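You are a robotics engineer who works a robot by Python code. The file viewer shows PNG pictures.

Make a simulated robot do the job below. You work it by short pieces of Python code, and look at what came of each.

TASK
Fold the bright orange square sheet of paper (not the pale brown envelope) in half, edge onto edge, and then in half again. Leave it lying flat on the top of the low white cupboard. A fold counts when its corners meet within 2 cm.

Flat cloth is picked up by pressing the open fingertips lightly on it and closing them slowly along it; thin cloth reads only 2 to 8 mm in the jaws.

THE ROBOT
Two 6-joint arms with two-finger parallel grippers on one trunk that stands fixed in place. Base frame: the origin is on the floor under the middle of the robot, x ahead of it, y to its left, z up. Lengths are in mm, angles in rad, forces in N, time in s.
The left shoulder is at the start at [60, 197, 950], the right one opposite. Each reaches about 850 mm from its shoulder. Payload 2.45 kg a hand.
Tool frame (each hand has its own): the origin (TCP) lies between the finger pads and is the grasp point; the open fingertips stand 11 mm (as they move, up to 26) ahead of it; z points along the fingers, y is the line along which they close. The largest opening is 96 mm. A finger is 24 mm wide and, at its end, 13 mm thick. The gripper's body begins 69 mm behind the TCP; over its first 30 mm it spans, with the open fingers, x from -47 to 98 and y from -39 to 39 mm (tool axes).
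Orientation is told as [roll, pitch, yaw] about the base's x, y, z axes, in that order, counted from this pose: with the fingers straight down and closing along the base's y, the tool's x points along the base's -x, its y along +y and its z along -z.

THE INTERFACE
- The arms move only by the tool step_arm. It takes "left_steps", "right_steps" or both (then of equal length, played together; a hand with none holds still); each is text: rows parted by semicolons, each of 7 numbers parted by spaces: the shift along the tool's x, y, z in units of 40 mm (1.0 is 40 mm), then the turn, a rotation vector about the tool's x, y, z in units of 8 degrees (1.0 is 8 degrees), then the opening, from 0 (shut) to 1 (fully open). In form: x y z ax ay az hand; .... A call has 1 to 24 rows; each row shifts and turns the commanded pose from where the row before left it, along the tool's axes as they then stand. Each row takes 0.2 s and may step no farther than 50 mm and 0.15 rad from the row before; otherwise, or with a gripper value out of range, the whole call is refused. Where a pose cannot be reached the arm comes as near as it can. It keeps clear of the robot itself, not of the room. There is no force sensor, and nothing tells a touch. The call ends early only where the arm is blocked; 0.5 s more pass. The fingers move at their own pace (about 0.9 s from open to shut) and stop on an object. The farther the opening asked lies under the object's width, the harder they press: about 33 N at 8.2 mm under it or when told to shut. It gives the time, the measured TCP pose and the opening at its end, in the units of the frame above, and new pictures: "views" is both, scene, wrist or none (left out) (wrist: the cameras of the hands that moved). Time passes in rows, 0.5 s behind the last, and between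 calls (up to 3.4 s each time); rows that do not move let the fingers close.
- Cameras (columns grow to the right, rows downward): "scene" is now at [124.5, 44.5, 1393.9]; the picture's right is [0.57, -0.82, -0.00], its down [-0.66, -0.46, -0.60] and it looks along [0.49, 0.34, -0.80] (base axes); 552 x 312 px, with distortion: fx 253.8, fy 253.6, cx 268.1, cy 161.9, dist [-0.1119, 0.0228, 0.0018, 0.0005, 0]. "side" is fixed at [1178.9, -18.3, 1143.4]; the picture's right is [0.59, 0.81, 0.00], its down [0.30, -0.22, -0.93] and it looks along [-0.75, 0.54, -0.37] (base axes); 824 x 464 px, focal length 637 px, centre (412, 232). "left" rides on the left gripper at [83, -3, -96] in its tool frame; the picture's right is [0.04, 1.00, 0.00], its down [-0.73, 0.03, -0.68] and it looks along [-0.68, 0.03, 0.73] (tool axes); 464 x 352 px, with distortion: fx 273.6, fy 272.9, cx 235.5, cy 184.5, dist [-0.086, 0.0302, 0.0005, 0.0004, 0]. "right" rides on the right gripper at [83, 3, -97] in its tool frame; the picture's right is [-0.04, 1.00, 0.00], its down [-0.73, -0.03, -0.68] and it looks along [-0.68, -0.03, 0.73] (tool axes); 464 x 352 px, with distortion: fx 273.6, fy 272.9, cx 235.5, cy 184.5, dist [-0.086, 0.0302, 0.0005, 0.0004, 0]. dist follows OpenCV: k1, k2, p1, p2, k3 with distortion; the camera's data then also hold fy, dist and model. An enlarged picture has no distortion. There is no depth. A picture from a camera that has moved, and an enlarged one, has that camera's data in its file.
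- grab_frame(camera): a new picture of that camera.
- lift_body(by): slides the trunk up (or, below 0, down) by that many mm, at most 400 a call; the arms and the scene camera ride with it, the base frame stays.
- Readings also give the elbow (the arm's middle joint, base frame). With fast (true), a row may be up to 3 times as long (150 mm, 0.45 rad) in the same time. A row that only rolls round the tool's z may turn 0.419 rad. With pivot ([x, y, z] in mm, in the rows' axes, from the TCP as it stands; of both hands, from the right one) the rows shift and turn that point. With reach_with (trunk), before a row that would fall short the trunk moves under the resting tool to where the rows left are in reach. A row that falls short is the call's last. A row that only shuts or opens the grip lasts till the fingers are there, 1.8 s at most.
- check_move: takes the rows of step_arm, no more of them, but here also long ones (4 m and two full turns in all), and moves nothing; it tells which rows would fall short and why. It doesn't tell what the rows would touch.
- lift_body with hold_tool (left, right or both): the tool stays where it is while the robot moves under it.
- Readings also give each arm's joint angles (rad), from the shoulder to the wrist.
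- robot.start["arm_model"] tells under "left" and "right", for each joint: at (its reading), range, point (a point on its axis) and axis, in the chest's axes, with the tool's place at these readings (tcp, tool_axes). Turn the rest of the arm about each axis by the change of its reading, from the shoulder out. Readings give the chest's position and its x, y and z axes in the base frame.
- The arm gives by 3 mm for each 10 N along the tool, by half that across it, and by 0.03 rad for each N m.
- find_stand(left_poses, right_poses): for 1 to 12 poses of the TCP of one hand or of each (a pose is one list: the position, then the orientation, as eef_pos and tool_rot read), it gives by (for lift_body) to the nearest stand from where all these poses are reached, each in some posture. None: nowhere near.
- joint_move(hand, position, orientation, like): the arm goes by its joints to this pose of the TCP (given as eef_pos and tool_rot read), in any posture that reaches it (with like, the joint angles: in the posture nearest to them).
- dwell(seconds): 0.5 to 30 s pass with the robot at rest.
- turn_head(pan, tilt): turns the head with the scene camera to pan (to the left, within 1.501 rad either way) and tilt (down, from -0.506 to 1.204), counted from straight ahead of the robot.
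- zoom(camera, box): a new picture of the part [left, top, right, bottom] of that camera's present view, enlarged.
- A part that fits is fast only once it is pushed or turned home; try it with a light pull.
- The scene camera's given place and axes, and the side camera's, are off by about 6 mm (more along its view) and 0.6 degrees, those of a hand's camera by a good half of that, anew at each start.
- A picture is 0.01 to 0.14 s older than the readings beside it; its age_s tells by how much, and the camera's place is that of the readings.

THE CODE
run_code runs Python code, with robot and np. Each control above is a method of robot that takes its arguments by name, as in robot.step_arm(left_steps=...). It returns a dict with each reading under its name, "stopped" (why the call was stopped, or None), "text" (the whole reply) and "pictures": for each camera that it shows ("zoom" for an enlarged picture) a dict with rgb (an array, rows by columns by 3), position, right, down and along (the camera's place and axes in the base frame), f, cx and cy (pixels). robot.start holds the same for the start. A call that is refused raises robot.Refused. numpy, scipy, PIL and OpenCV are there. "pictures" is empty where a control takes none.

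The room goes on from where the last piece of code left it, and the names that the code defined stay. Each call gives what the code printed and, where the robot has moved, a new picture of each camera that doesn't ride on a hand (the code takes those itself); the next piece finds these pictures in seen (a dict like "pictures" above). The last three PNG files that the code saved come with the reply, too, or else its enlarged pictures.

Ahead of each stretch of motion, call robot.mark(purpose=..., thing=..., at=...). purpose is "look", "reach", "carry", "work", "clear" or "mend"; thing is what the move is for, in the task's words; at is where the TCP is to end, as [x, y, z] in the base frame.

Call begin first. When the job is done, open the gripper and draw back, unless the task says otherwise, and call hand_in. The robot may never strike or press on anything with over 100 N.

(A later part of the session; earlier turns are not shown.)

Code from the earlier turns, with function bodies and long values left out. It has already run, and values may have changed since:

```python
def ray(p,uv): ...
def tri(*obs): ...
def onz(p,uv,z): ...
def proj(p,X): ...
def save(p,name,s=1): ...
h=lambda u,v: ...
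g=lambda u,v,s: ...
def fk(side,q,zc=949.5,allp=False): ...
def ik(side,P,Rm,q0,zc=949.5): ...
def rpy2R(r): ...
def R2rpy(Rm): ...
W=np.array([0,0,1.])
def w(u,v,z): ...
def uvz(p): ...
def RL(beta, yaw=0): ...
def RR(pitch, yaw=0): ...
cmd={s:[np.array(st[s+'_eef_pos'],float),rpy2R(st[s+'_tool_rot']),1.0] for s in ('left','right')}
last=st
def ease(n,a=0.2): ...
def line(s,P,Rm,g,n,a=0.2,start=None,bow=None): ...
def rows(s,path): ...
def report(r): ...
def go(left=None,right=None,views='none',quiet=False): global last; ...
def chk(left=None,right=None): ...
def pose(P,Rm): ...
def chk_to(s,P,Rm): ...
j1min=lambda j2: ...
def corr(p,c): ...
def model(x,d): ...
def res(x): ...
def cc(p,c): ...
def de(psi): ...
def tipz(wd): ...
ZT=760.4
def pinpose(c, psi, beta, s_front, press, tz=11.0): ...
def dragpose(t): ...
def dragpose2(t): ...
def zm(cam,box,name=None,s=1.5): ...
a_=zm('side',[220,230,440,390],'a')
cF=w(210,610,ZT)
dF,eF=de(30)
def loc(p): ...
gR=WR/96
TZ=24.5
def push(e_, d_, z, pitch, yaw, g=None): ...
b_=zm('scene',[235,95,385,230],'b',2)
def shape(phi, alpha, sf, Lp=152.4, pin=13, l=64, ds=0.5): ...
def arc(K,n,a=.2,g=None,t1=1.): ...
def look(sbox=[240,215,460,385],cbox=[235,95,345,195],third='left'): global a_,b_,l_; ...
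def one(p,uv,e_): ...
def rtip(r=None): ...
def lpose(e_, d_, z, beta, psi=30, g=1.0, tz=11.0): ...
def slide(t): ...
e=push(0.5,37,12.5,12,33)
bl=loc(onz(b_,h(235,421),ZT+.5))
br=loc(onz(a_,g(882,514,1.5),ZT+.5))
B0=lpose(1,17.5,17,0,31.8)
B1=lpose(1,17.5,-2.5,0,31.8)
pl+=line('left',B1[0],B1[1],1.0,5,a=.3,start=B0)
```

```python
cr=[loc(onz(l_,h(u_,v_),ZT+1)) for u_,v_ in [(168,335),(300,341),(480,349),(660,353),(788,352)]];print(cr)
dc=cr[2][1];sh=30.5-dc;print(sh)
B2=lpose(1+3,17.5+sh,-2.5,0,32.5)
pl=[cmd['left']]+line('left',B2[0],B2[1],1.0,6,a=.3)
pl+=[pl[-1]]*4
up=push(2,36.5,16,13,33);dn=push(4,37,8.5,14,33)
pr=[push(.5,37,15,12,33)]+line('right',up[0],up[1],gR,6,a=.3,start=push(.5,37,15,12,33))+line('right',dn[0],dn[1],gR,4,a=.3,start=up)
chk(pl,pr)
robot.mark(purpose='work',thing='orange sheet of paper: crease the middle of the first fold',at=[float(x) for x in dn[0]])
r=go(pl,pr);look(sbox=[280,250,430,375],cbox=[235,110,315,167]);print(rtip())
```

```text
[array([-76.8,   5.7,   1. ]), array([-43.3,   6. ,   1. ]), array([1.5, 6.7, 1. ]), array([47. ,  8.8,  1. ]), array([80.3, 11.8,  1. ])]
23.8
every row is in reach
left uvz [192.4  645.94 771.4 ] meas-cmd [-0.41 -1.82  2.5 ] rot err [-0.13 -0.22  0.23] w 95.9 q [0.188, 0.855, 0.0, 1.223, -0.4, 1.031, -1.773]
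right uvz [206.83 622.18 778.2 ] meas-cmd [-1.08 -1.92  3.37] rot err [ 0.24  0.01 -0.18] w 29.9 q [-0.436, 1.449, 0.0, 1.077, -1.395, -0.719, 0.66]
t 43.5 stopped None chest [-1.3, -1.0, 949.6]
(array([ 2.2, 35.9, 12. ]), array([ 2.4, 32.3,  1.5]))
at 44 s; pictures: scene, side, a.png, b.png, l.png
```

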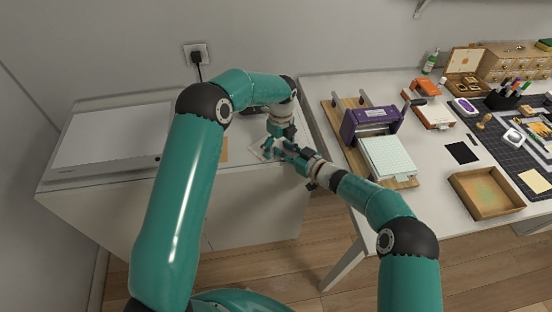

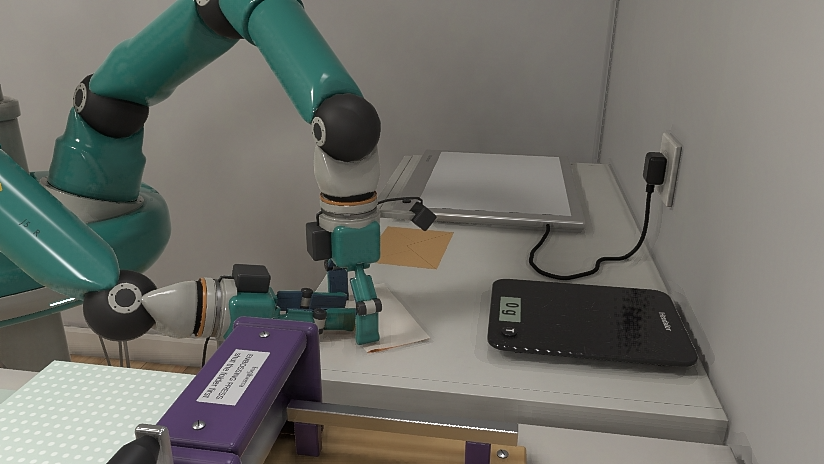

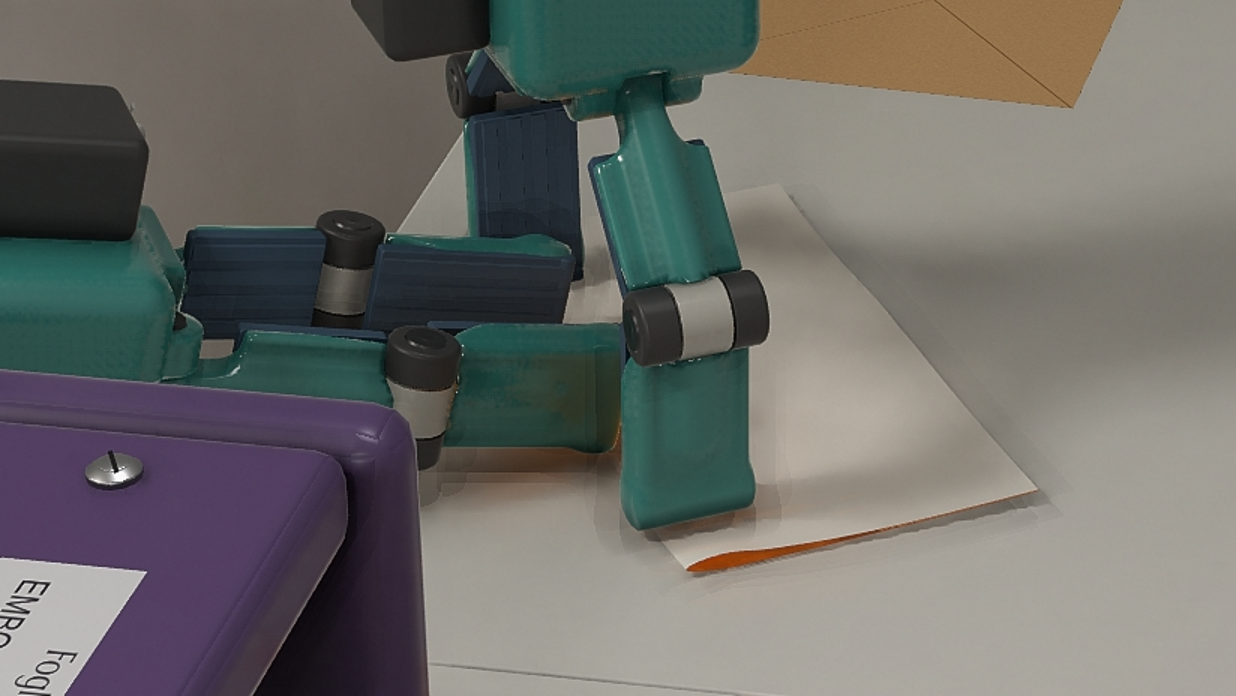

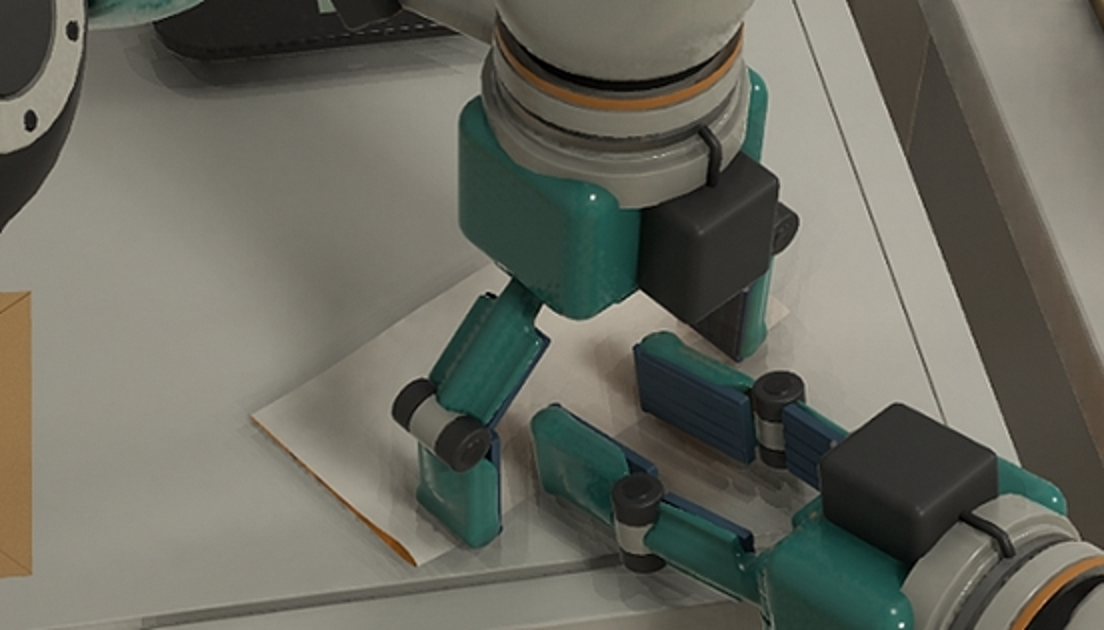

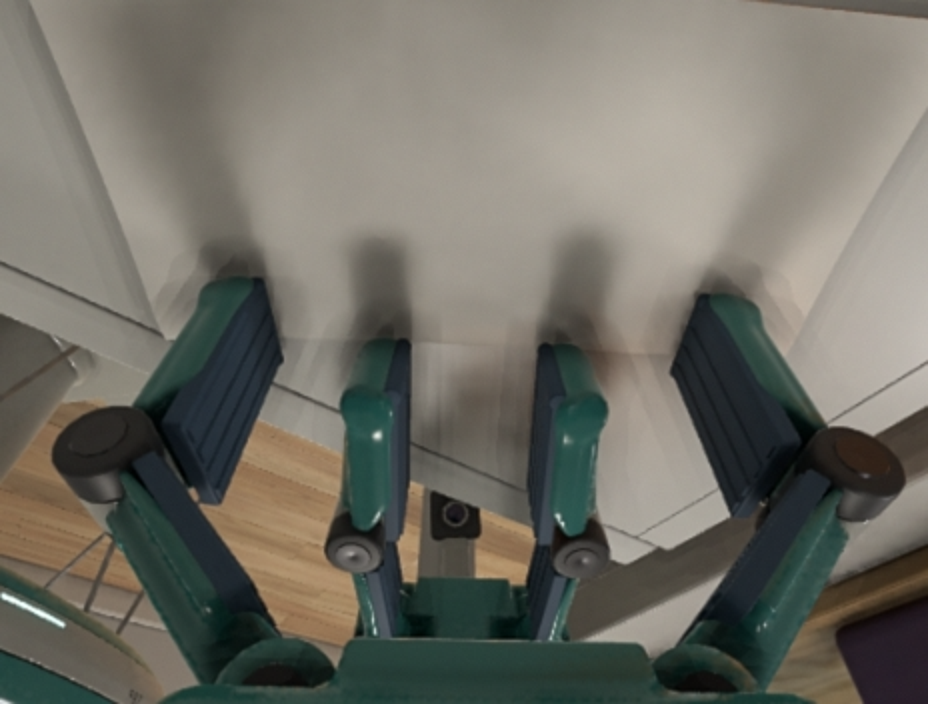

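```python
l2=zm('left',[150,135,330,215],'l2',2.6);a2=zm('side',[320,310,400,360],'a2',1.5)
print([loc(onz(l_,h(u_,v_),ZT+1)) for u_,v_ in [(168,337),(300,338),(480,344),(660,353),(788,355)]])
```

```text
[array([-75.2,  29.4,   1. ]), array([-41.7,  31.8,   1. ]), array([ 2.5, 33.6,  1. ]), array([47.7, 34.6,  1. ]), array([81.2, 36.9,  1. ])]
at 44 s; pictures: l2.png, a2.png
```

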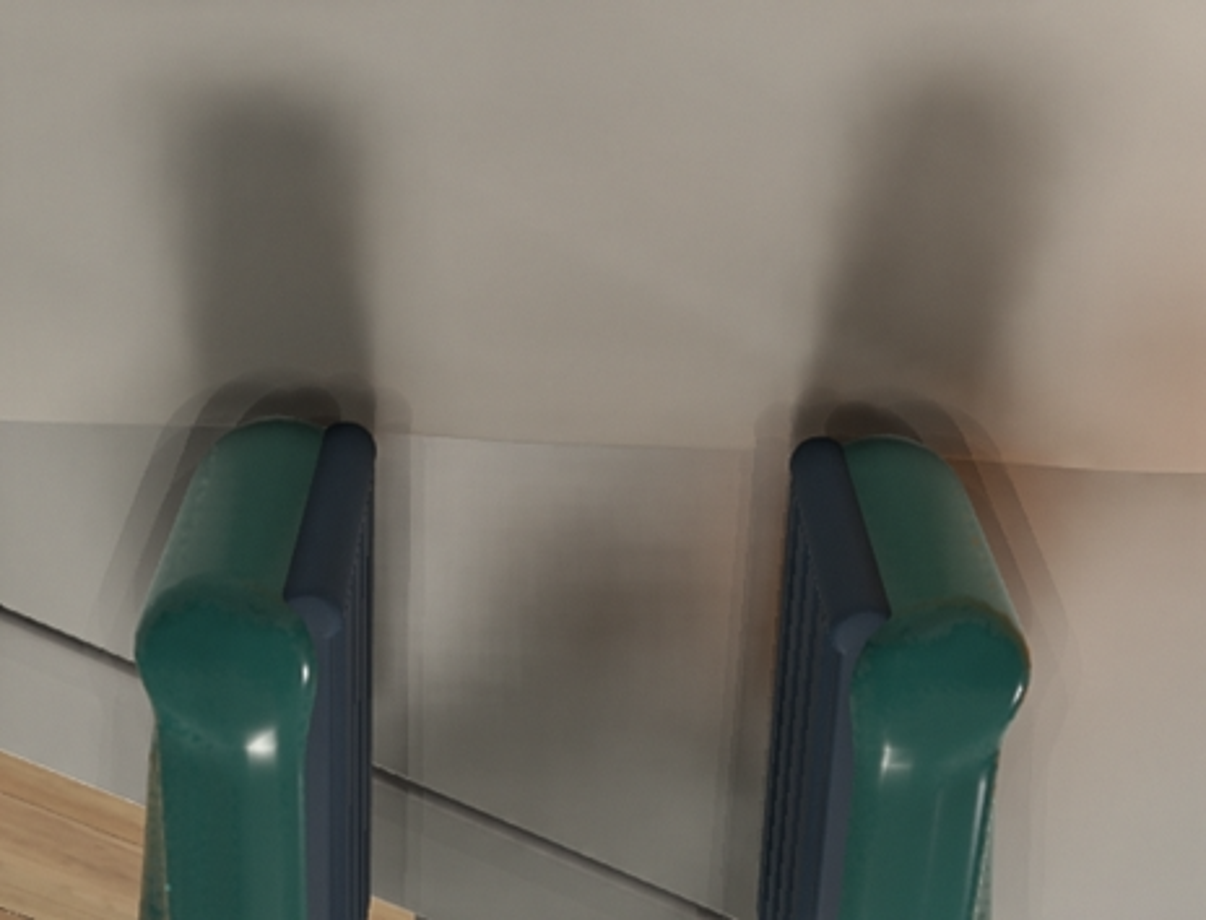

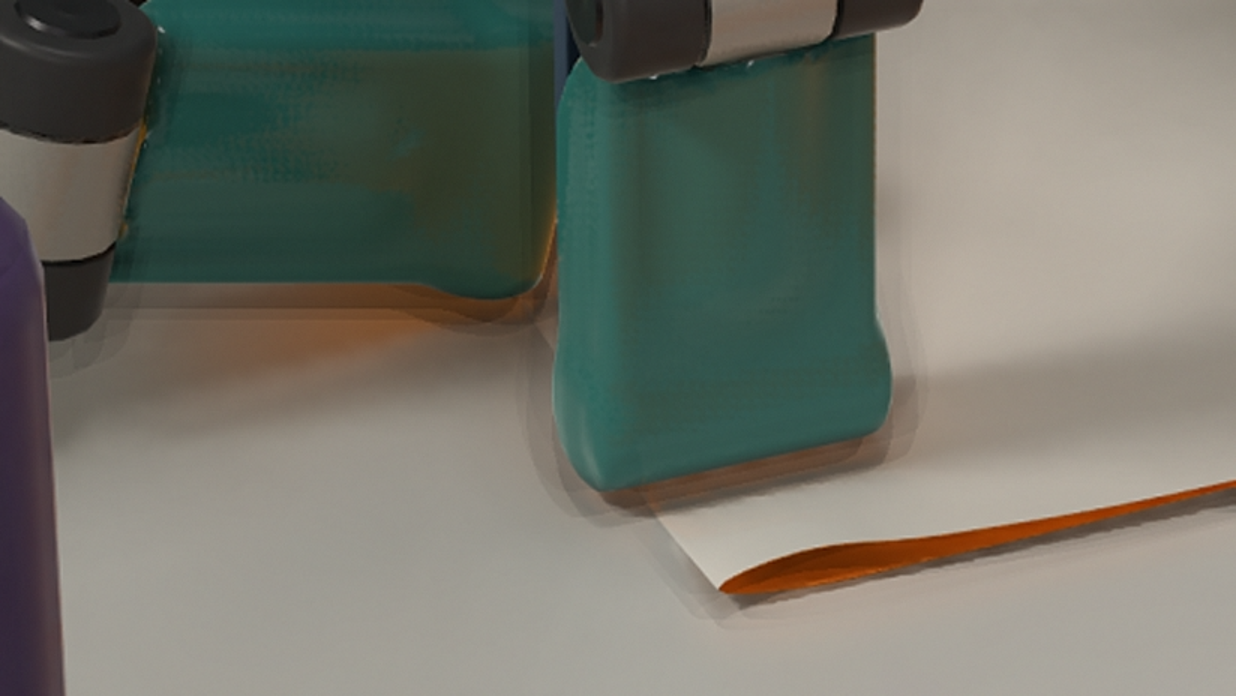

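```python
Pr,Rr=np.array(last['right_eef_pos']),rpy2R(last['right_tool_rot'])
rc=cc(robot.grab_frame(camera='right')['pictures']['right'],'right')
for uv in [(318,390),(640,378)]:
    o,d=ray(rc,h(*uv));o=Rr.T@(o-Pr);d=Rr.T@d;print(o+d*(12.85-o[0])/d[0])
for uv in [(100,470),(870,445)]:
    o,d=ray(rc,h(*uv));o=Rr.T@(o-Pr);d=Rr.T@d;print(o+d*(12.85-o[0])/d[0])
```

```text
[ 12.85 -29.48 -21.86]
[ 12.85  26.93 -21.65]
[ 12.85 -62.06 -38.53]
[ 12.85  59.29 -38.35]
at 44 s; pictures: none, as the robot has not moved
```

```python
def tipw(wd): return 26-(47-np.sqrt(47**2-(wd/2+13-24.8)**2))
up=push(4,39,15,14,33,g=0.12);ov=push(4,43.5,15,14,33,g=0.04);dn=push(4,43.5,8.5,14,33,g=0.04)
pr=[push(4,37,14,14,33,g=0.25),up,ov,ov,push(4,43.5,12,14,33,g=0.04),dn,dn]+[push(4,43.5,8.5,14,33,g=0.04+(52/96-.04)*t) for t in ease(9,.2)]
chk(right=pr)
robot.mark(purpose='work',thing='orange sheet of paper: smooth the first crease',at=[float(x) for x in dn[0]])
r=go(right=pr);look(sbox=[280,250,430,375],cbox=[235,110,315,167]);print(rtip())
```

```text
every row is in reach
left uvz [192.26 645.94 771.5 ] meas-cmd [-0.55 -1.82  2.6 ] rot err [-0.13 -0.01  0.11] w 95.9 q [0.188, 0.855, 0.0, 1.223, -0.4, 1.031, -1.773]
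right uvz [202.44 628.12 778.3 ] meas-cmd [-2.22 -1.61  3.47] rot err [0.29 0.14 0.04] w 54.5 q [-0.445, 1.47, 0.0, 1.035, -1.417, -0.712, 0.695]
t 48.5 stopped None chest [-1.3, -1.0, 949.5]
(array([ 1.3, 43.2, 12.1]), array([ 1.5, 39.7,  1.7]))
at 49 s; pictures: scene, side, a.png, b.png, l.png
```

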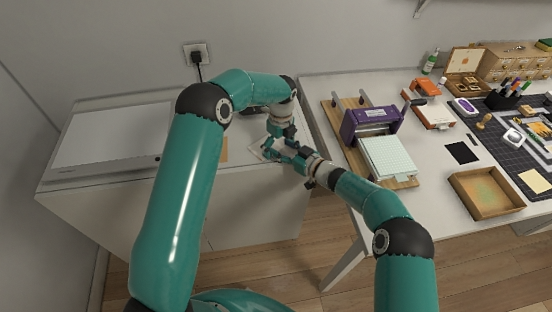

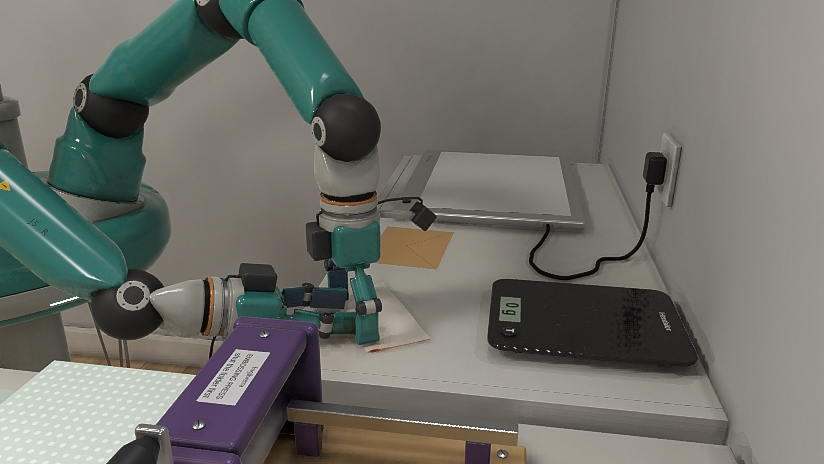

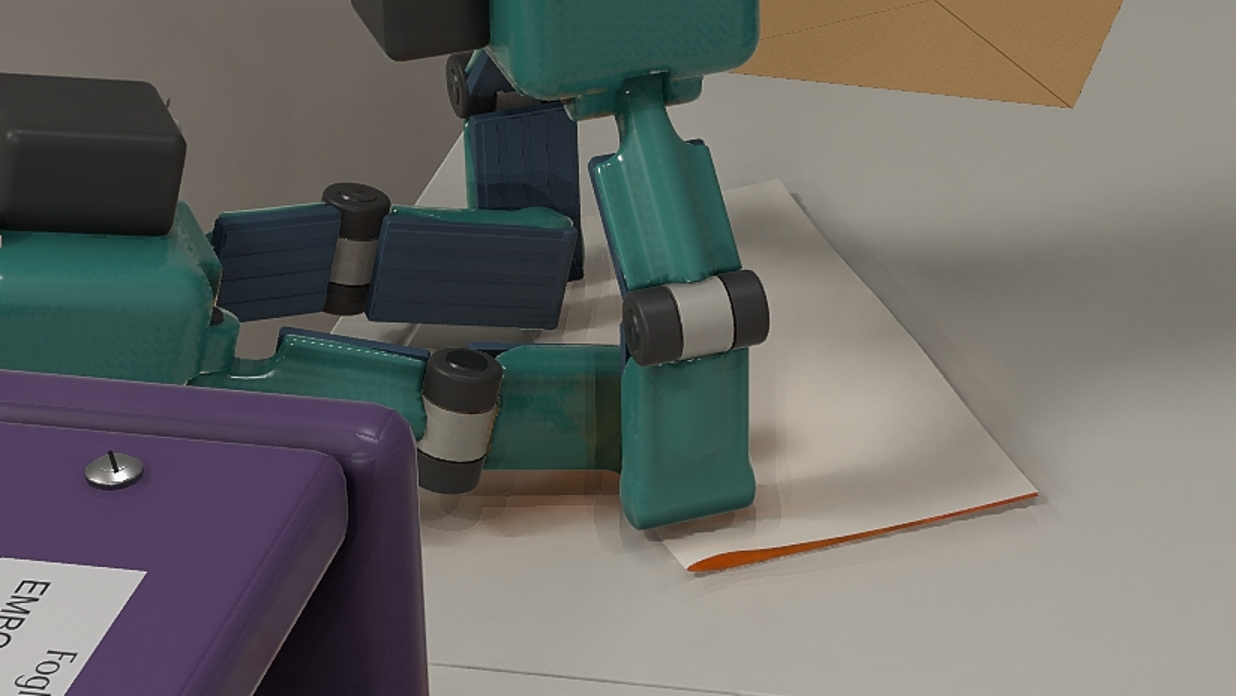

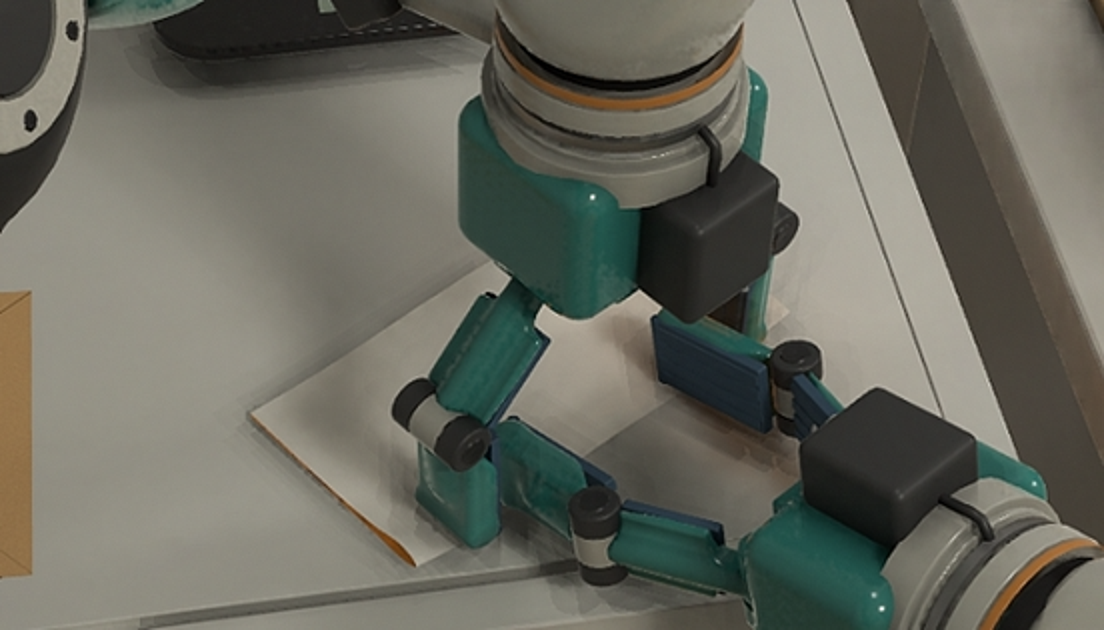

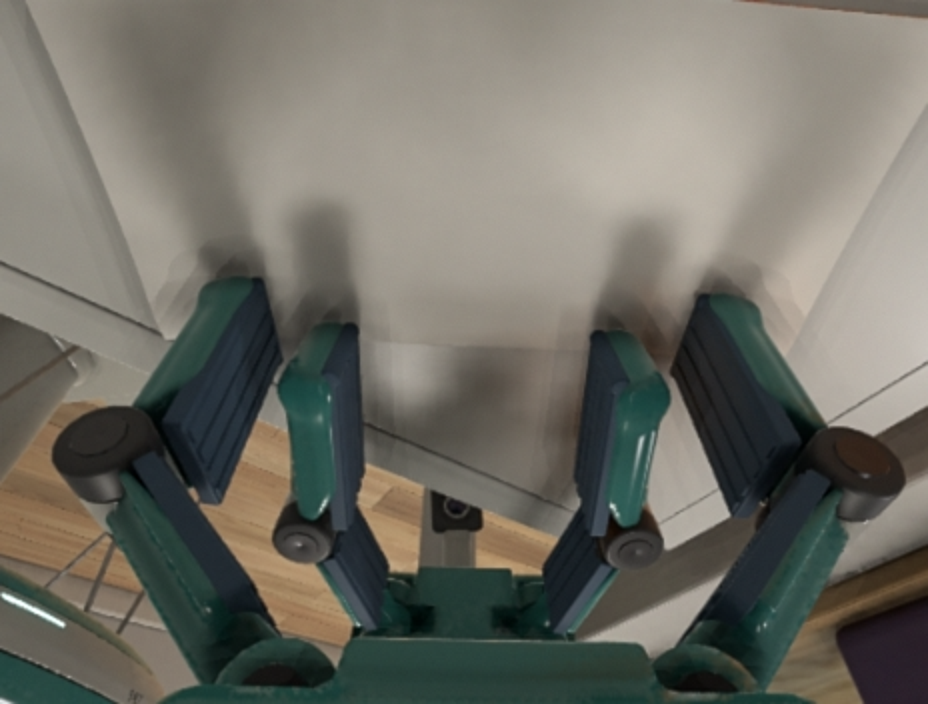

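```python
eL=onz(b_,h(250,415),ZT+2);cL=onz(b_,h(416,566),ZT+1.5);eR=onz(a_,g(1038,494,1.5),ZT+2);cR=onz(a_,g(688,570,1.5),ZT+1.5)
print([loc(x) for x in (eL,cL,eR,cR)])
endL=(eL+cL)/2;endR=(eR+cR)/2;ax=uvz(endR-endL);psi1=np.degrees(np.arctan2(ax[1],ax[0]));print(uvz(endL),uvz(endR),psi1,np.linalg.norm(ax))
def lp(Pc,z,beta,psi,wd):
    # left hand: the back edge of its fingertips (the pinning edge) over the point Pc, z above the top
    Rm=RL(beta,psi);tz=11+tipw(wd)-tipw(95.9)
    return [np.array([Pc[0],Pc[1],ZT+2.5+z])-Rm@[9.5,0,tz-2.5],Rm,wd/96]
for psi,cu,cv_ in [(40,205,605),(40,210,606),(38,205,606)]:
    d,e=de(psi);c=w(cu,cv_,ZT);print('psi',psi,cu,cv_,'front edge mid',uvz(c-76*d))
    for b in (35,38,41):
        P,Rm,_=lp(c+70*d,0,b,psi,44);q,er=ik('left',P,Rm,[.3,1.1,0,.6,0,1.5,-2.1]);print('   L',b,q,round(er,1),'cam',uvz(P+Rm@[83,-3,-96]).round())
    for sd_,z,p,yw in [(-66,-28,20,25),(20,45,13,psi),(36,12,13,psi),(46,12,13,psi)]:
        Rm=RR(p,yw);P=c+sd_*d+W*z-Rm[:,2]*25;q,er=ik('right',P,Rm,[-.5,1.3,0,1.2,-.8,-.9,.5]);print('   R',sd_,p,yw,q,round(er,1),'margin',round(q[0]-j1min(q[1]),3),'wrist',uvz(P-222*Rm[:,2]).round(),'cam',uvz(P+Rm@[83,3,-97]).round())
for b in (15,25,38):
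    P,Rm,_=lp(endL,0,b,psi1+90,44);q,er=ik('left',P,Rm,[.2,.8,0,1.4,0,1,-.3]);print('   L end',b,q,round(er,1),'cam',uvz(P+Rm@[83,-3,-96]).round())
```

```text
[array([-75.5, 107.1,   2. ]), array([-73. ,  31.7,   1.5]), array([ 74.9, 110.9,   2. ]), array([76.6, 35.7,  1.5])]
[111.   632.96 762.15] [238.94 711.34 762.15] 31.49171256531043 150.04564529295908
psi 40 205 605 front edge mid [253.85 546.78 760.4 ]
   L 35 [ 0.46  1.04  0.    0.73  0.21  1.53 -2.14] 0.0 cam [ 75. 756. 819.]
   L 38 [ 0.48  1.08  0.    0.65  0.25  1.6  -2.14] 0.0 cam [ 73. 758. 812.]
   L 41 [ 0.5   1.14  0.    0.55  0.29  1.68 -2.15] 0.0 cam [ 71. 760. 806.]
   R -66 20 25 [-0.31  1.26  0.    1.57 -1.08 -0.72  0.2 ] 0.0 margin 0.208 wrist [346. 344. 817.] cam [305. 424. 696.]
   R 20 13 40 [-0.41  1.38  0.    1.1  -1.58 -0.82  0.78] 0.0 margin 0.074 wrist [347. 436. 861.] cam [278. 513. 752.]
   R 36 13 40 [-0.41  1.49  0.    0.98 -1.59 -0.82  0.79] 0.0 margin 0.034 wrist [337. 448. 828.] cam [268. 525. 719.]
   R 46 13 40 [-0.43  1.52  0.    0.93 -1.6  -0.81  0.83] 0.0 margin 0.01 wrist [330. 456. 828.] cam [262. 533. 719.]
psi 40 210 606 front edge mid [258.85 547.78 760.4 ]
   L 35 [ 0.45  1.06  0.    0.7   0.21  1.55 -2.13] 0.0 cam [ 80. 757. 819.]
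   L 38 [ 0.47  1.1   0.    0.62  0.25  1.62 -2.13] 0.0 cam [ 78. 759. 812.]
   L 41 [ 0.49  1.16  0.    0.5   0.29  1.7  -2.13] 0.0 cam [ 76. 761. 806.]
   R -66 20 25 [-0.3   1.27  0.    1.56 -1.1  -0.71  0.22] 0.0 margin 0.216 wrist [351. 345. 817.] cam [310. 425. 696.]
   R 20 13 40 [-0.4   1.38  0.    1.09 -1.6  -0.83  0.8 ] 0.0 margin 0.08 wrist [352. 437. 861.] cam [283. 514. 752.]
   R 36 13 40 [-0.41  1.5   0.    0.96 -1.61 -0.82  0.81] 0.0 margin 0.04 wrist [342. 449. 828.] cam [273. 526. 719.]
   R 46 13 40 [-0.42  1.52  0.    0.91 -1.62 -0.82  0.85] 0.0 margin 0.015 wrist [335. 457. 828.] cam [267. 534. 719.]
psi 38 205 606 front edge mid [251.79 546.11 760.4 ]
   L 35 [ 0.46  1.09  0.    0.64  0.2   1.6  -2.15] 0.0 cam [ 80. 761. 819.]
   L 38 [ 0.47  1.14  0.    0.52  0.24  1.68 -2.15] 0.0 cam [ 78. 763. 812.]
   L 41 [ 0.49  1.24  0.    0.33  0.29  1.81 -2.13] 0.0 cam [ 77. 765. 806.]
   R -66 20 25 [-0.32  1.26  0.    1.58 -1.07 -0.72  0.19] 0.0 margin 0.205 wrist [344. 344. 817.] cam [303. 423. 696.]
   R 20 13 38 [-0.42  1.36  0.    1.14 -1.52 -0.79  0.73] 0.0 margin 0.071 wrist [341. 432. 861.] cam [275. 512. 752.]
   R 36 13 38 [-0.42  1.48  0.    1.02 -1.52 -0.79  0.74] 0.0 margin 0.032 wrist [331. 445. 828.] cam [265. 524. 719.]
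   R 46 13 38 [-0.44  1.5   0.    0.97 -1.54 -0.78  0.78] 0.0 margin 0.009 wrist [325. 453. 828.] cam [259. 532. 719.]
   L end 15 [ 0.36  0.54  0.    1.74 -0.33  0.55 -0.39] 0.0 cam [ 25. 577. 860.]
   L end 25 [ 0.43  0.48  0.    1.89 -0.1   0.3  -0.65] 0.0 cam [ 12. 569. 841.]
   L end 38 [ 0.53  0.45  0.    2.04  1.5   0.18 -2.32] 0.0 cam [ -0. 561. 812.]
at 49 s; pictures: none, as the robot has not moved
```

```python
axv=(endR-endL)/np.linalg.norm(endR-endL)
cur=cmd['left'];up=[cur[0]+W*13+dF*2,cur[1],1.0]
hv=lp(endL+axv*6,22,15,psi1+90,44)
mid=line('left',hv[0],hv[1],hv[2],16,a=.25,start=up)
ts=ease(16,.25)
for p_,t in zip(mid,ts):
    p_[0]=p_[0]+W*26*np.sin(np.pi*t**.7)+dF*22*np.sin(np.pi*t**.55)
    p_[2]=1+(44/96-1)*np.clip((t-.25)/.55,0,1)
pl=[[cur[0]+W*6,cur[1],1.0],up]+mid
for p_ in pl[1::2]:
    tz=tipw(p_[2]*95.9);wd=p_[2]*96;print([loc(p_[0]+p_[1]@[0,sg*(wd/2+6),tz]) for sg in (-1,1)])
chk(pl)
robot.mark(purpose='reach',thing='left end of the folded orange sheet',at=[float(x) for x in lp(endL+axv*6,0,15,psi1+90,44)[0]])
r=go(pl);look(sbox=[280,235,450,375],cbox=[225,105,315,170])
```

```text
[array([-49.9,  40.9,  12.5]), array([57.9, 45.7, 12.5])]
[array([-52.5,  49.9,  21.9]), array([54.9, 61.6, 22.8])]
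[array([-58.8,  51.7,  36. ]), array([44.3, 83.7, 39.2])]
[array([-60.4,  46.7,  41.5]), array([24.3, 99.8, 46.2])]
[array([-56.9,  43.2,  39. ]), array([  0.6, 104.8,  43.5])]
[array([-54.3,  42.6,  34.8]), array([-22., 103.,  38.])]
[array([-54.7,  43.9,  30.1]), array([-41.9,  98.4,  31.8])]
[array([-57.3,  42.1,  27.3]), array([-55.2,  98.1,  27.8])]
[array([-58.2,  41.8,  26.4]), array([-59.7,  97.8,  26.4])]
every row is in reach
left uvz [118.09 636.4  812.1 ] meas-cmd [-0.48 -1.2   1.23] rot err [ 0.11 -0.08  0.23] w 43.7 q [0.333, 0.499, 0.0, 1.71, -0.312, 0.613, -0.384]
right uvz [203.01 628.26 778.3 ] meas-cmd [-1.65 -1.47  3.47] rot err [ 0.41  0.17 -0.13] w 51.6 q [-0.443, 1.47, 0.0, 1.035, -1.415, -0.714, 0.693]
t 52.5 stopped None chest [-1.2, -0.9, 949.5]
at 52 s; pictures: scene, side, a.png, b.png, l.png
```

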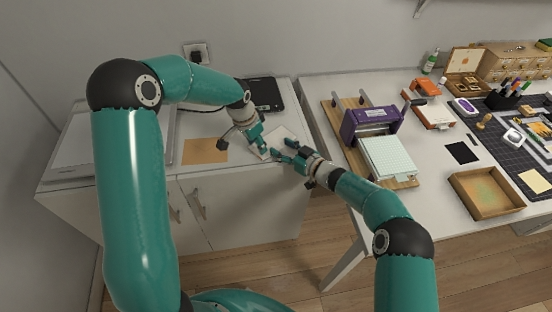

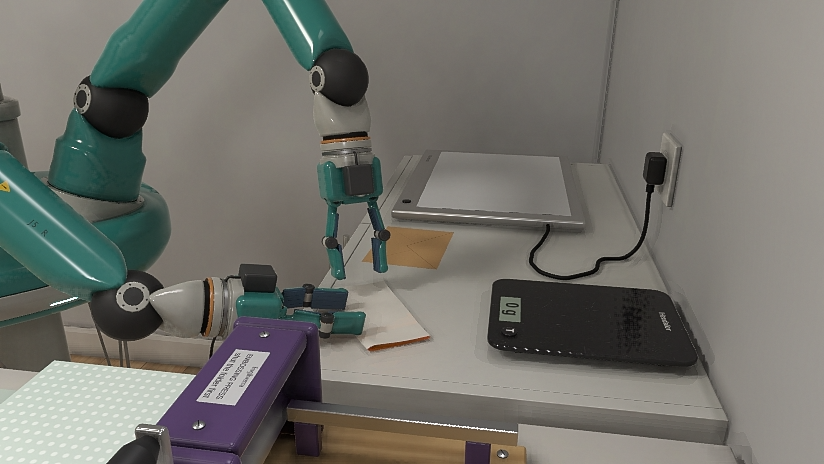

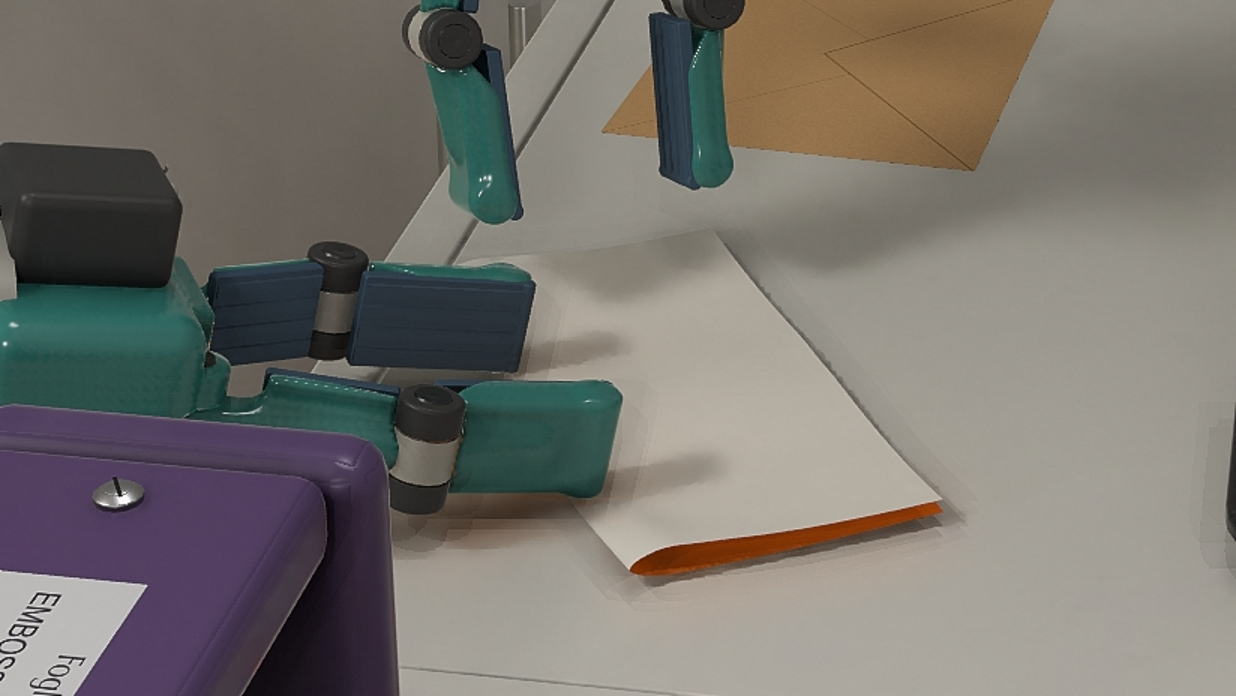

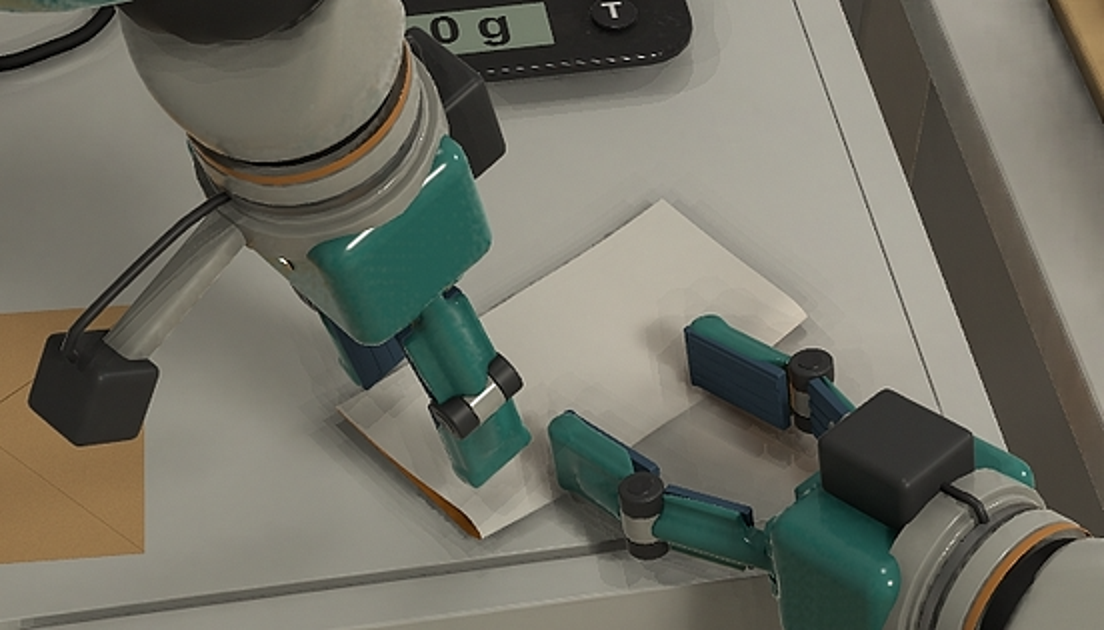

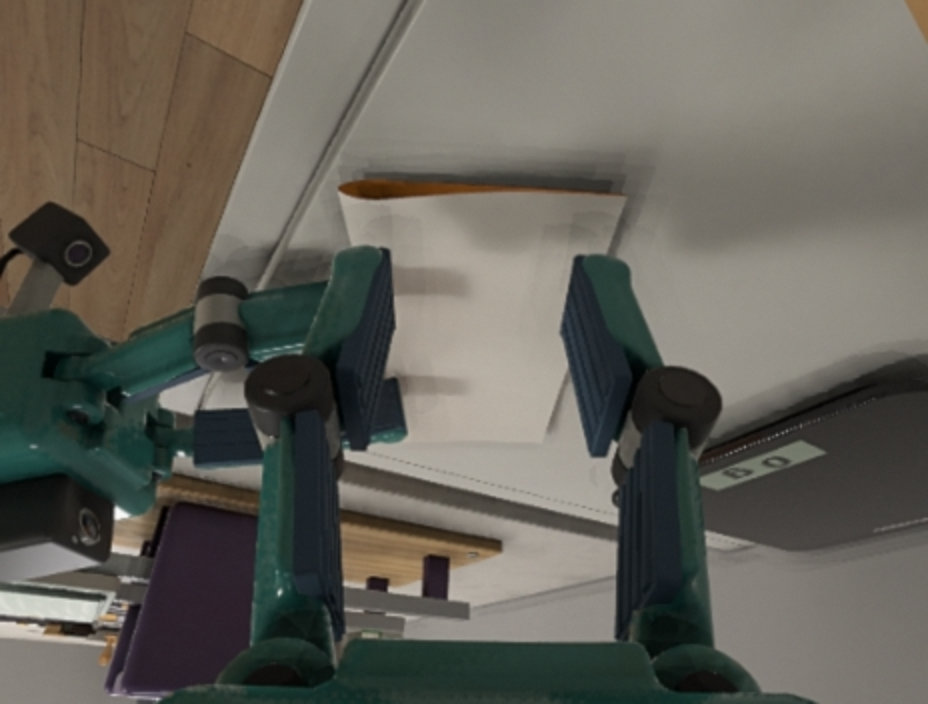

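```python
t1=tri((l_,h(338,188)),(b_,h(482,539)));t2=tri((l_,h(628,195)),(b_,h(336,407)));t3=tri((l_,h(543,443)),(b_,h(663,198)),(a_,g(943,501,1.5)));t4=tri((b_,h(807,316)),(a_,g(629,570,1.5)))
for t_ in (t1,t2,t3,t4): print(loc(t_[0]),t_[1])
endL=(t1[0]+t2[0])/2;endR=(t3[0]+t4[0])/2;axv=endR-endL;axv[2]=0;Lp2=np.linalg.norm(axv);axv/=Lp2;ax=uvz(axv);psi1=np.degrees(np.arctan2(ax[1],ax[0]));print(uvz(endL),psi1,Lp2)
PIN=7.0
p1=lp(endL+axv*PIN,3,15,psi1+90,44);p2=lp(endL+axv*PIN,-1.5,15,psi1+90,44)
r=go(left=line('left',p1[0],p1[1],p1[2],4,a=.3)+[p2,p2],views='wrist');save(r['pictures']['left'],'l.png',2)
```

```text
[-72.4  31.    6.3] [1.0, 1.0]
[-76.  105.4   7.6] [0.5, 0.5]
[ 76.4 110.    6.8] [0.1, 0.2, 0.1]
[77.4 35.   5.5] [0.1, 0.1]
[111.63 631.96 767.34] 31.639069807696455 151.1961438725205
left uvz [121.69 634.63 788.3 ] meas-cmd [ 1.66 -2.51  0.93] rot err [ 0.11 -0.08 -0.03] w 43.7 q [0.344, 0.541, 0.0, 1.728, -0.337, 0.553, -0.363]
right uvz [202.94 628.34 778.3 ] meas-cmd [-1.72 -1.4   3.47] rot err [ 0.39  0.19 -0.07] w 51.6 q [-0.443, 1.47, 0.0, 1.035, -1.415, -0.714, 0.693]
t 53.8 stopped None chest [-1.2, -0.9, 949.5]
at 54 s; pictures: scene, side, l.png
```

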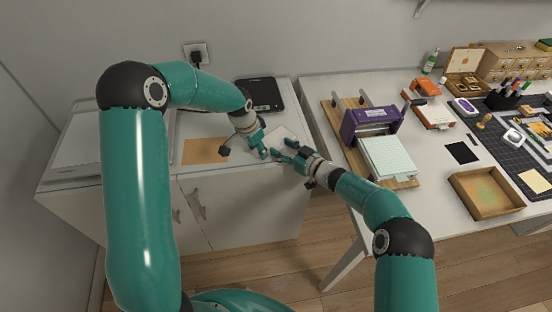

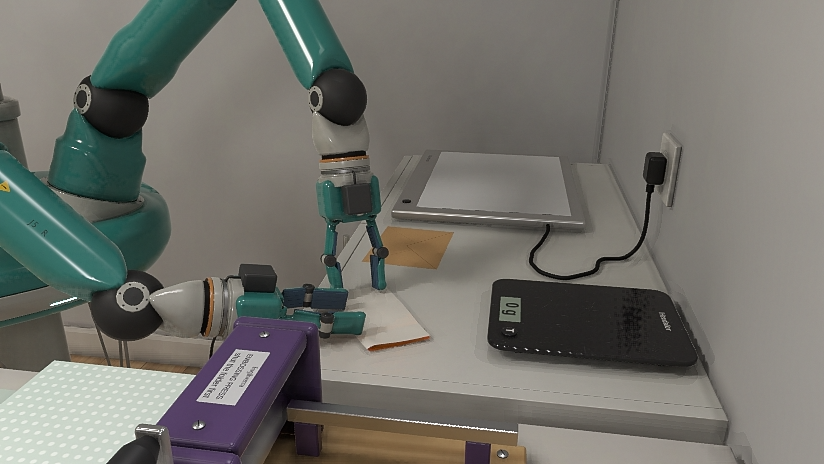

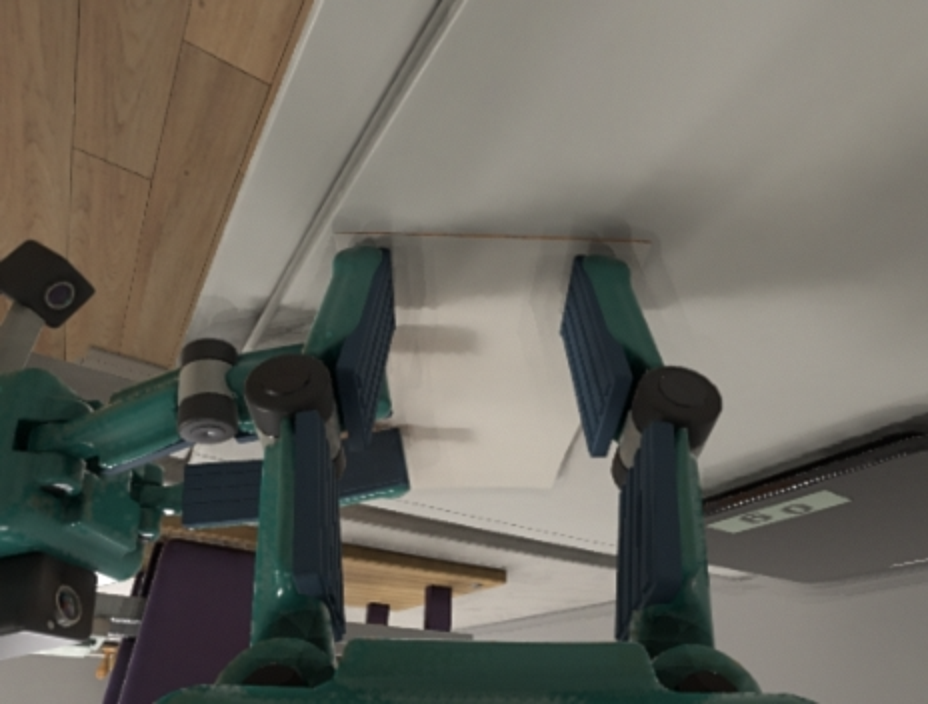

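```python
Ptip=cmd['right'][0]+cmd['right'][1][:,2]*TZ
cF1,dF1,eF1=cF,dF,eF
cF=w(205,605,ZT);dF,eF=de(40)
s0=loc(Ptip);print(s0)
WR=22.;gR=WR/96
K=[(s0[0],s0[1],s0[2],14,33),(s0[0],s0[1]-2,s0[2]+11,14,33),(s0[0]-5,s0[1]-40,25,15,31),(-1,-55,19,18,27),(-3,-74,0,20,25),(-1,-67,-27,20,25)]
pr=arc(K,17,.15)
for i,p_ in enumerate(pr):
    p_[2]=52/96+(gR-52/96)*np.clip((i-3)/6,0,1);T=p_[0]+p_[1][:,2]*TZ;print(uvz(T).round(),end=' ')
p3=lp(endL+axv*PIN,-3.3,15,psi1+90,44)
chk([p3]*17,pr)
robot.mark(purpose='reach',thing='place beneath the free end of the folded orange sheet',at=[float(x) for x in pr[-1][0]])
r=go([p3],pr);look(sbox=[280,235,450,375],cbox=[225,105,335,200])
```

```text
[18.5 42.8  8.5]
[192. 650. 772.] [193. 649. 779.] [196. 644. 782.] [202. 634. 784.] [209. 623. 785.] [216. 612. 785.] [221. 602. 785.] [226. 591. 784.] [230. 580. 783.] [235. 570. 781.] [240. 562. 779.] [246. 553. 773.] [250. 547. 763.] [250. 547. 754.] [250. 549. 743.] [248. 552. 736.] [247. 553. 733.] every row is in reach
left uvz [120.56 635.34 787.8 ] meas-cmd [ 0.53 -1.8   2.23] rot err [ 0.11 -0.08 -0.03] w 43.7 q [0.346, 0.541, 0.0, 1.73, -0.337, 0.552, -0.365]
right uvz [256.82 532.88 743.1 ] meas-cmd [-0.21  0.71  1.32] rot err [-0.1   0.11  0.05] w 21.7 q [-0.321, 1.246, 0.0, 1.592, -1.066, -0.714, 0.194]
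t 57.5 stopped None chest [-1.1, -0.8, 949.5]
at 58 s; pictures: scene, side, a.png, b.png, l.png
```

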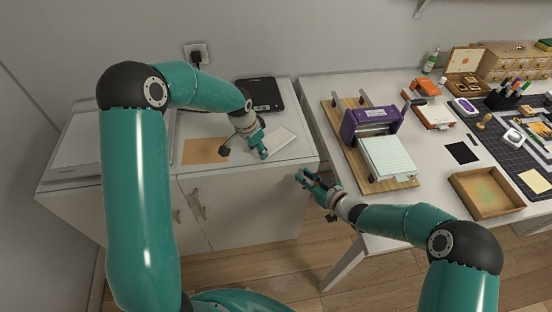

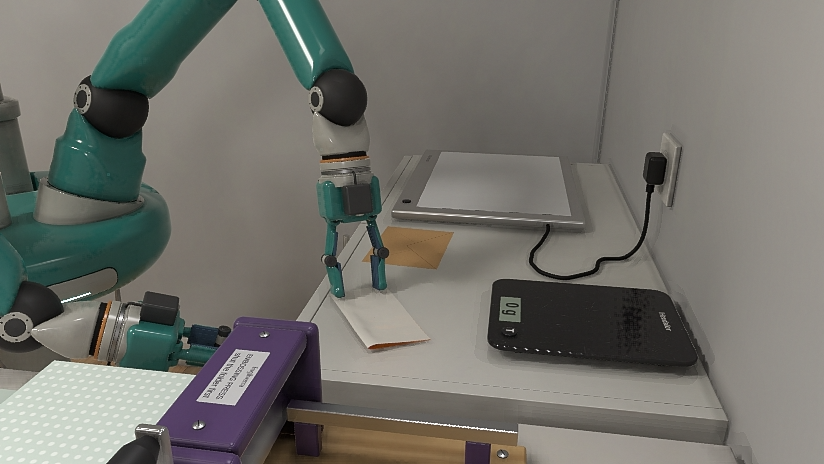

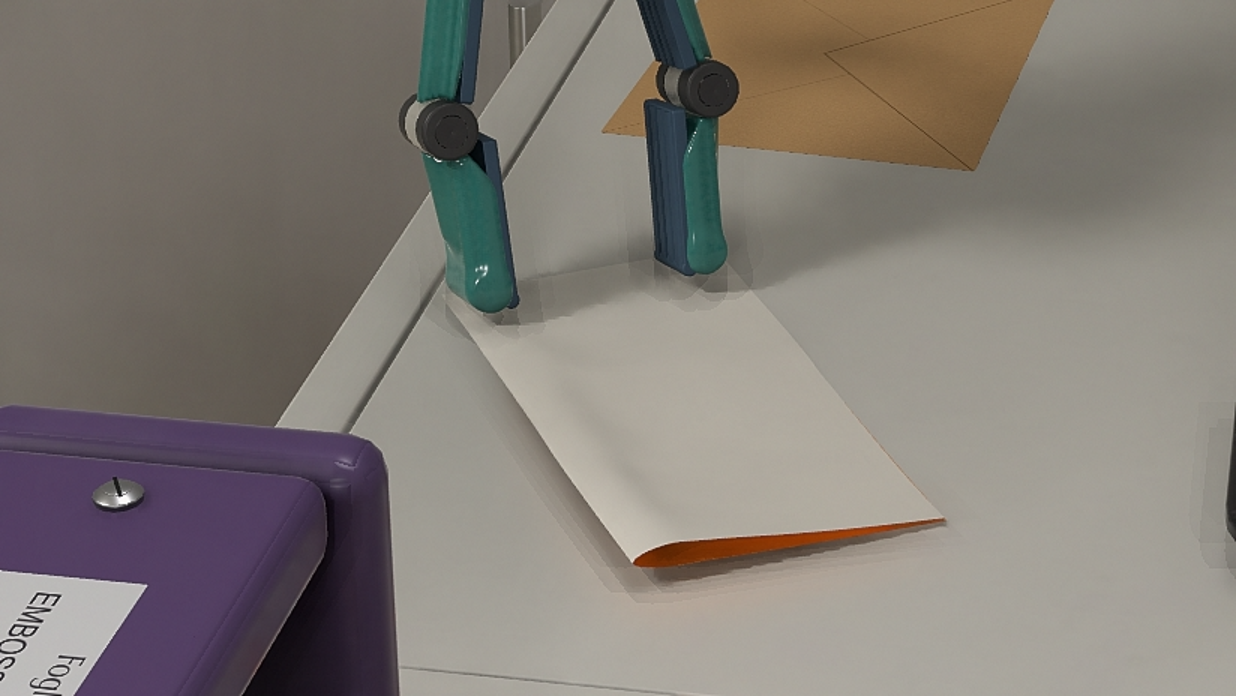

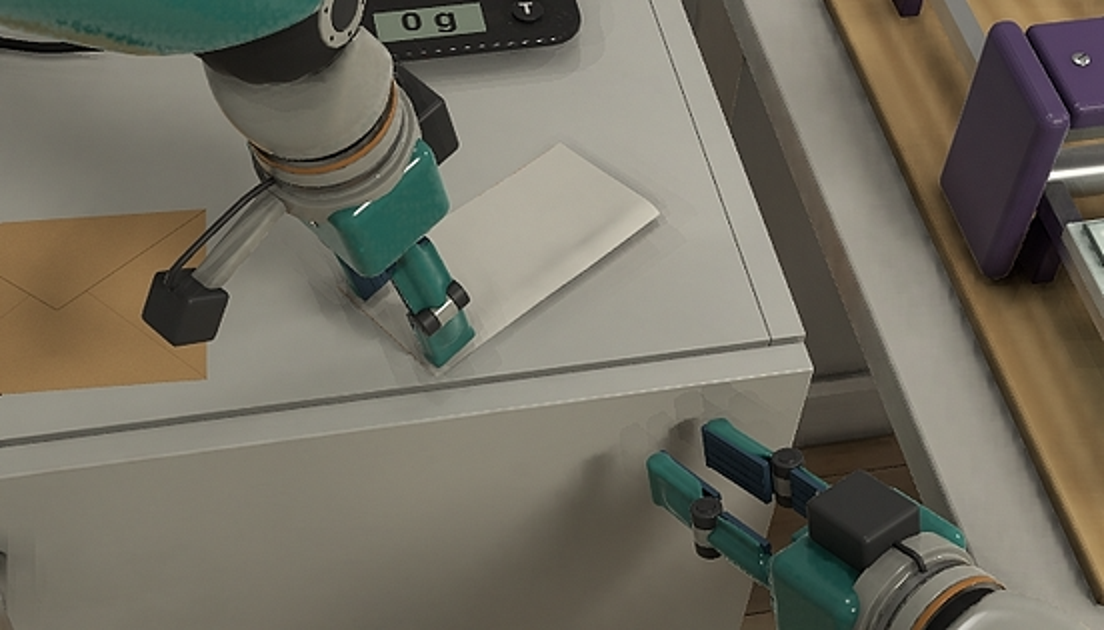

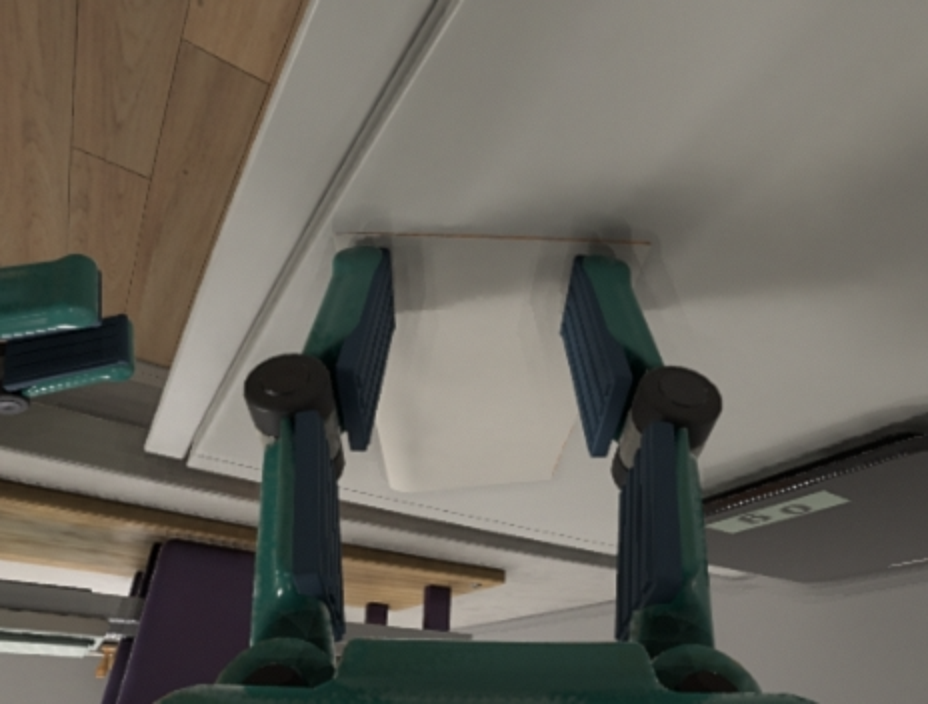

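```python
Pa=endL+axv*PIN;Pb=cF+69*dF-1.5*eF
def swing(t): return lp(Pa+(Pb-Pa)*min(1,t*1.15)**1.0,-3.3,15+25*t**1.3,(psi1+90)+(40-psi1-90)*t,44)
pl=[swing(t) for t in ease(18,.22)]
q=last['left_joint angles']
for p_ in pl[::3]+pl[-1:]:
    q,er=ik('left',p_[0],p_[1],q);print(q,round(er,1),uvz(p_[0]+p_[1]@[83,-3,-96]).round())
chk(pl)
robot.mark(purpose='work',thing='folded orange sheet: swing its free end over the front edge',at=[float(x) for x in pl[-1][0]])
r=go(pl);look(sbox=[230,235,450,385],cbox=[230,110,335,200])
```

```text
[ 0.35  0.56  0.    1.71 -0.33  0.55 -0.39] 0.0 [ 32. 581. 857.]
[ 0.37  0.57  0.    1.68 -0.19  0.57 -0.72] 0.0 [ 26. 600. 853.]
[ 0.42  0.61  0.    1.59  0.05  0.65 -1.24] 0.0 [ 22. 637. 845.]
[ 0.46  0.69  0.    1.43  0.21  0.85 -1.67] 0.0 [ 28. 678. 833.]
[ 0.49  0.84  0.    1.14  0.27  1.17 -1.97] 0.0 [ 46. 721. 820.]
[ 0.49  1.05  0.    0.74  0.28  1.53 -2.13] 0.0 [ 67. 752. 807.]
[ 0.49  1.11  0.    0.62  0.28  1.63 -2.15] 0.0 [ 71. 757. 805.]
every row is in reach
left uvz [153.44 661.43 787.1 ] meas-cmd [-0.68 -1.88  2.75] rot err [0.08 0.01 0.27] w 43.7 q [0.49, 1.075, 0.0, 0.674, 0.279, 1.606, -2.155]
right uvz [257.17 532.66 743.1 ] meas-cmd [0.14 0.5  1.32] rot err [-0.1   0.11  0.05] w 21.7 q [-0.319, 1.246, 0.0, 1.592, -1.066, -0.714, 0.194]
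t 61.4 stopped None chest [-1.3, -1.0, 949.5]
at 61 s; pictures: scene, side, a.png, b.png, l.png
```

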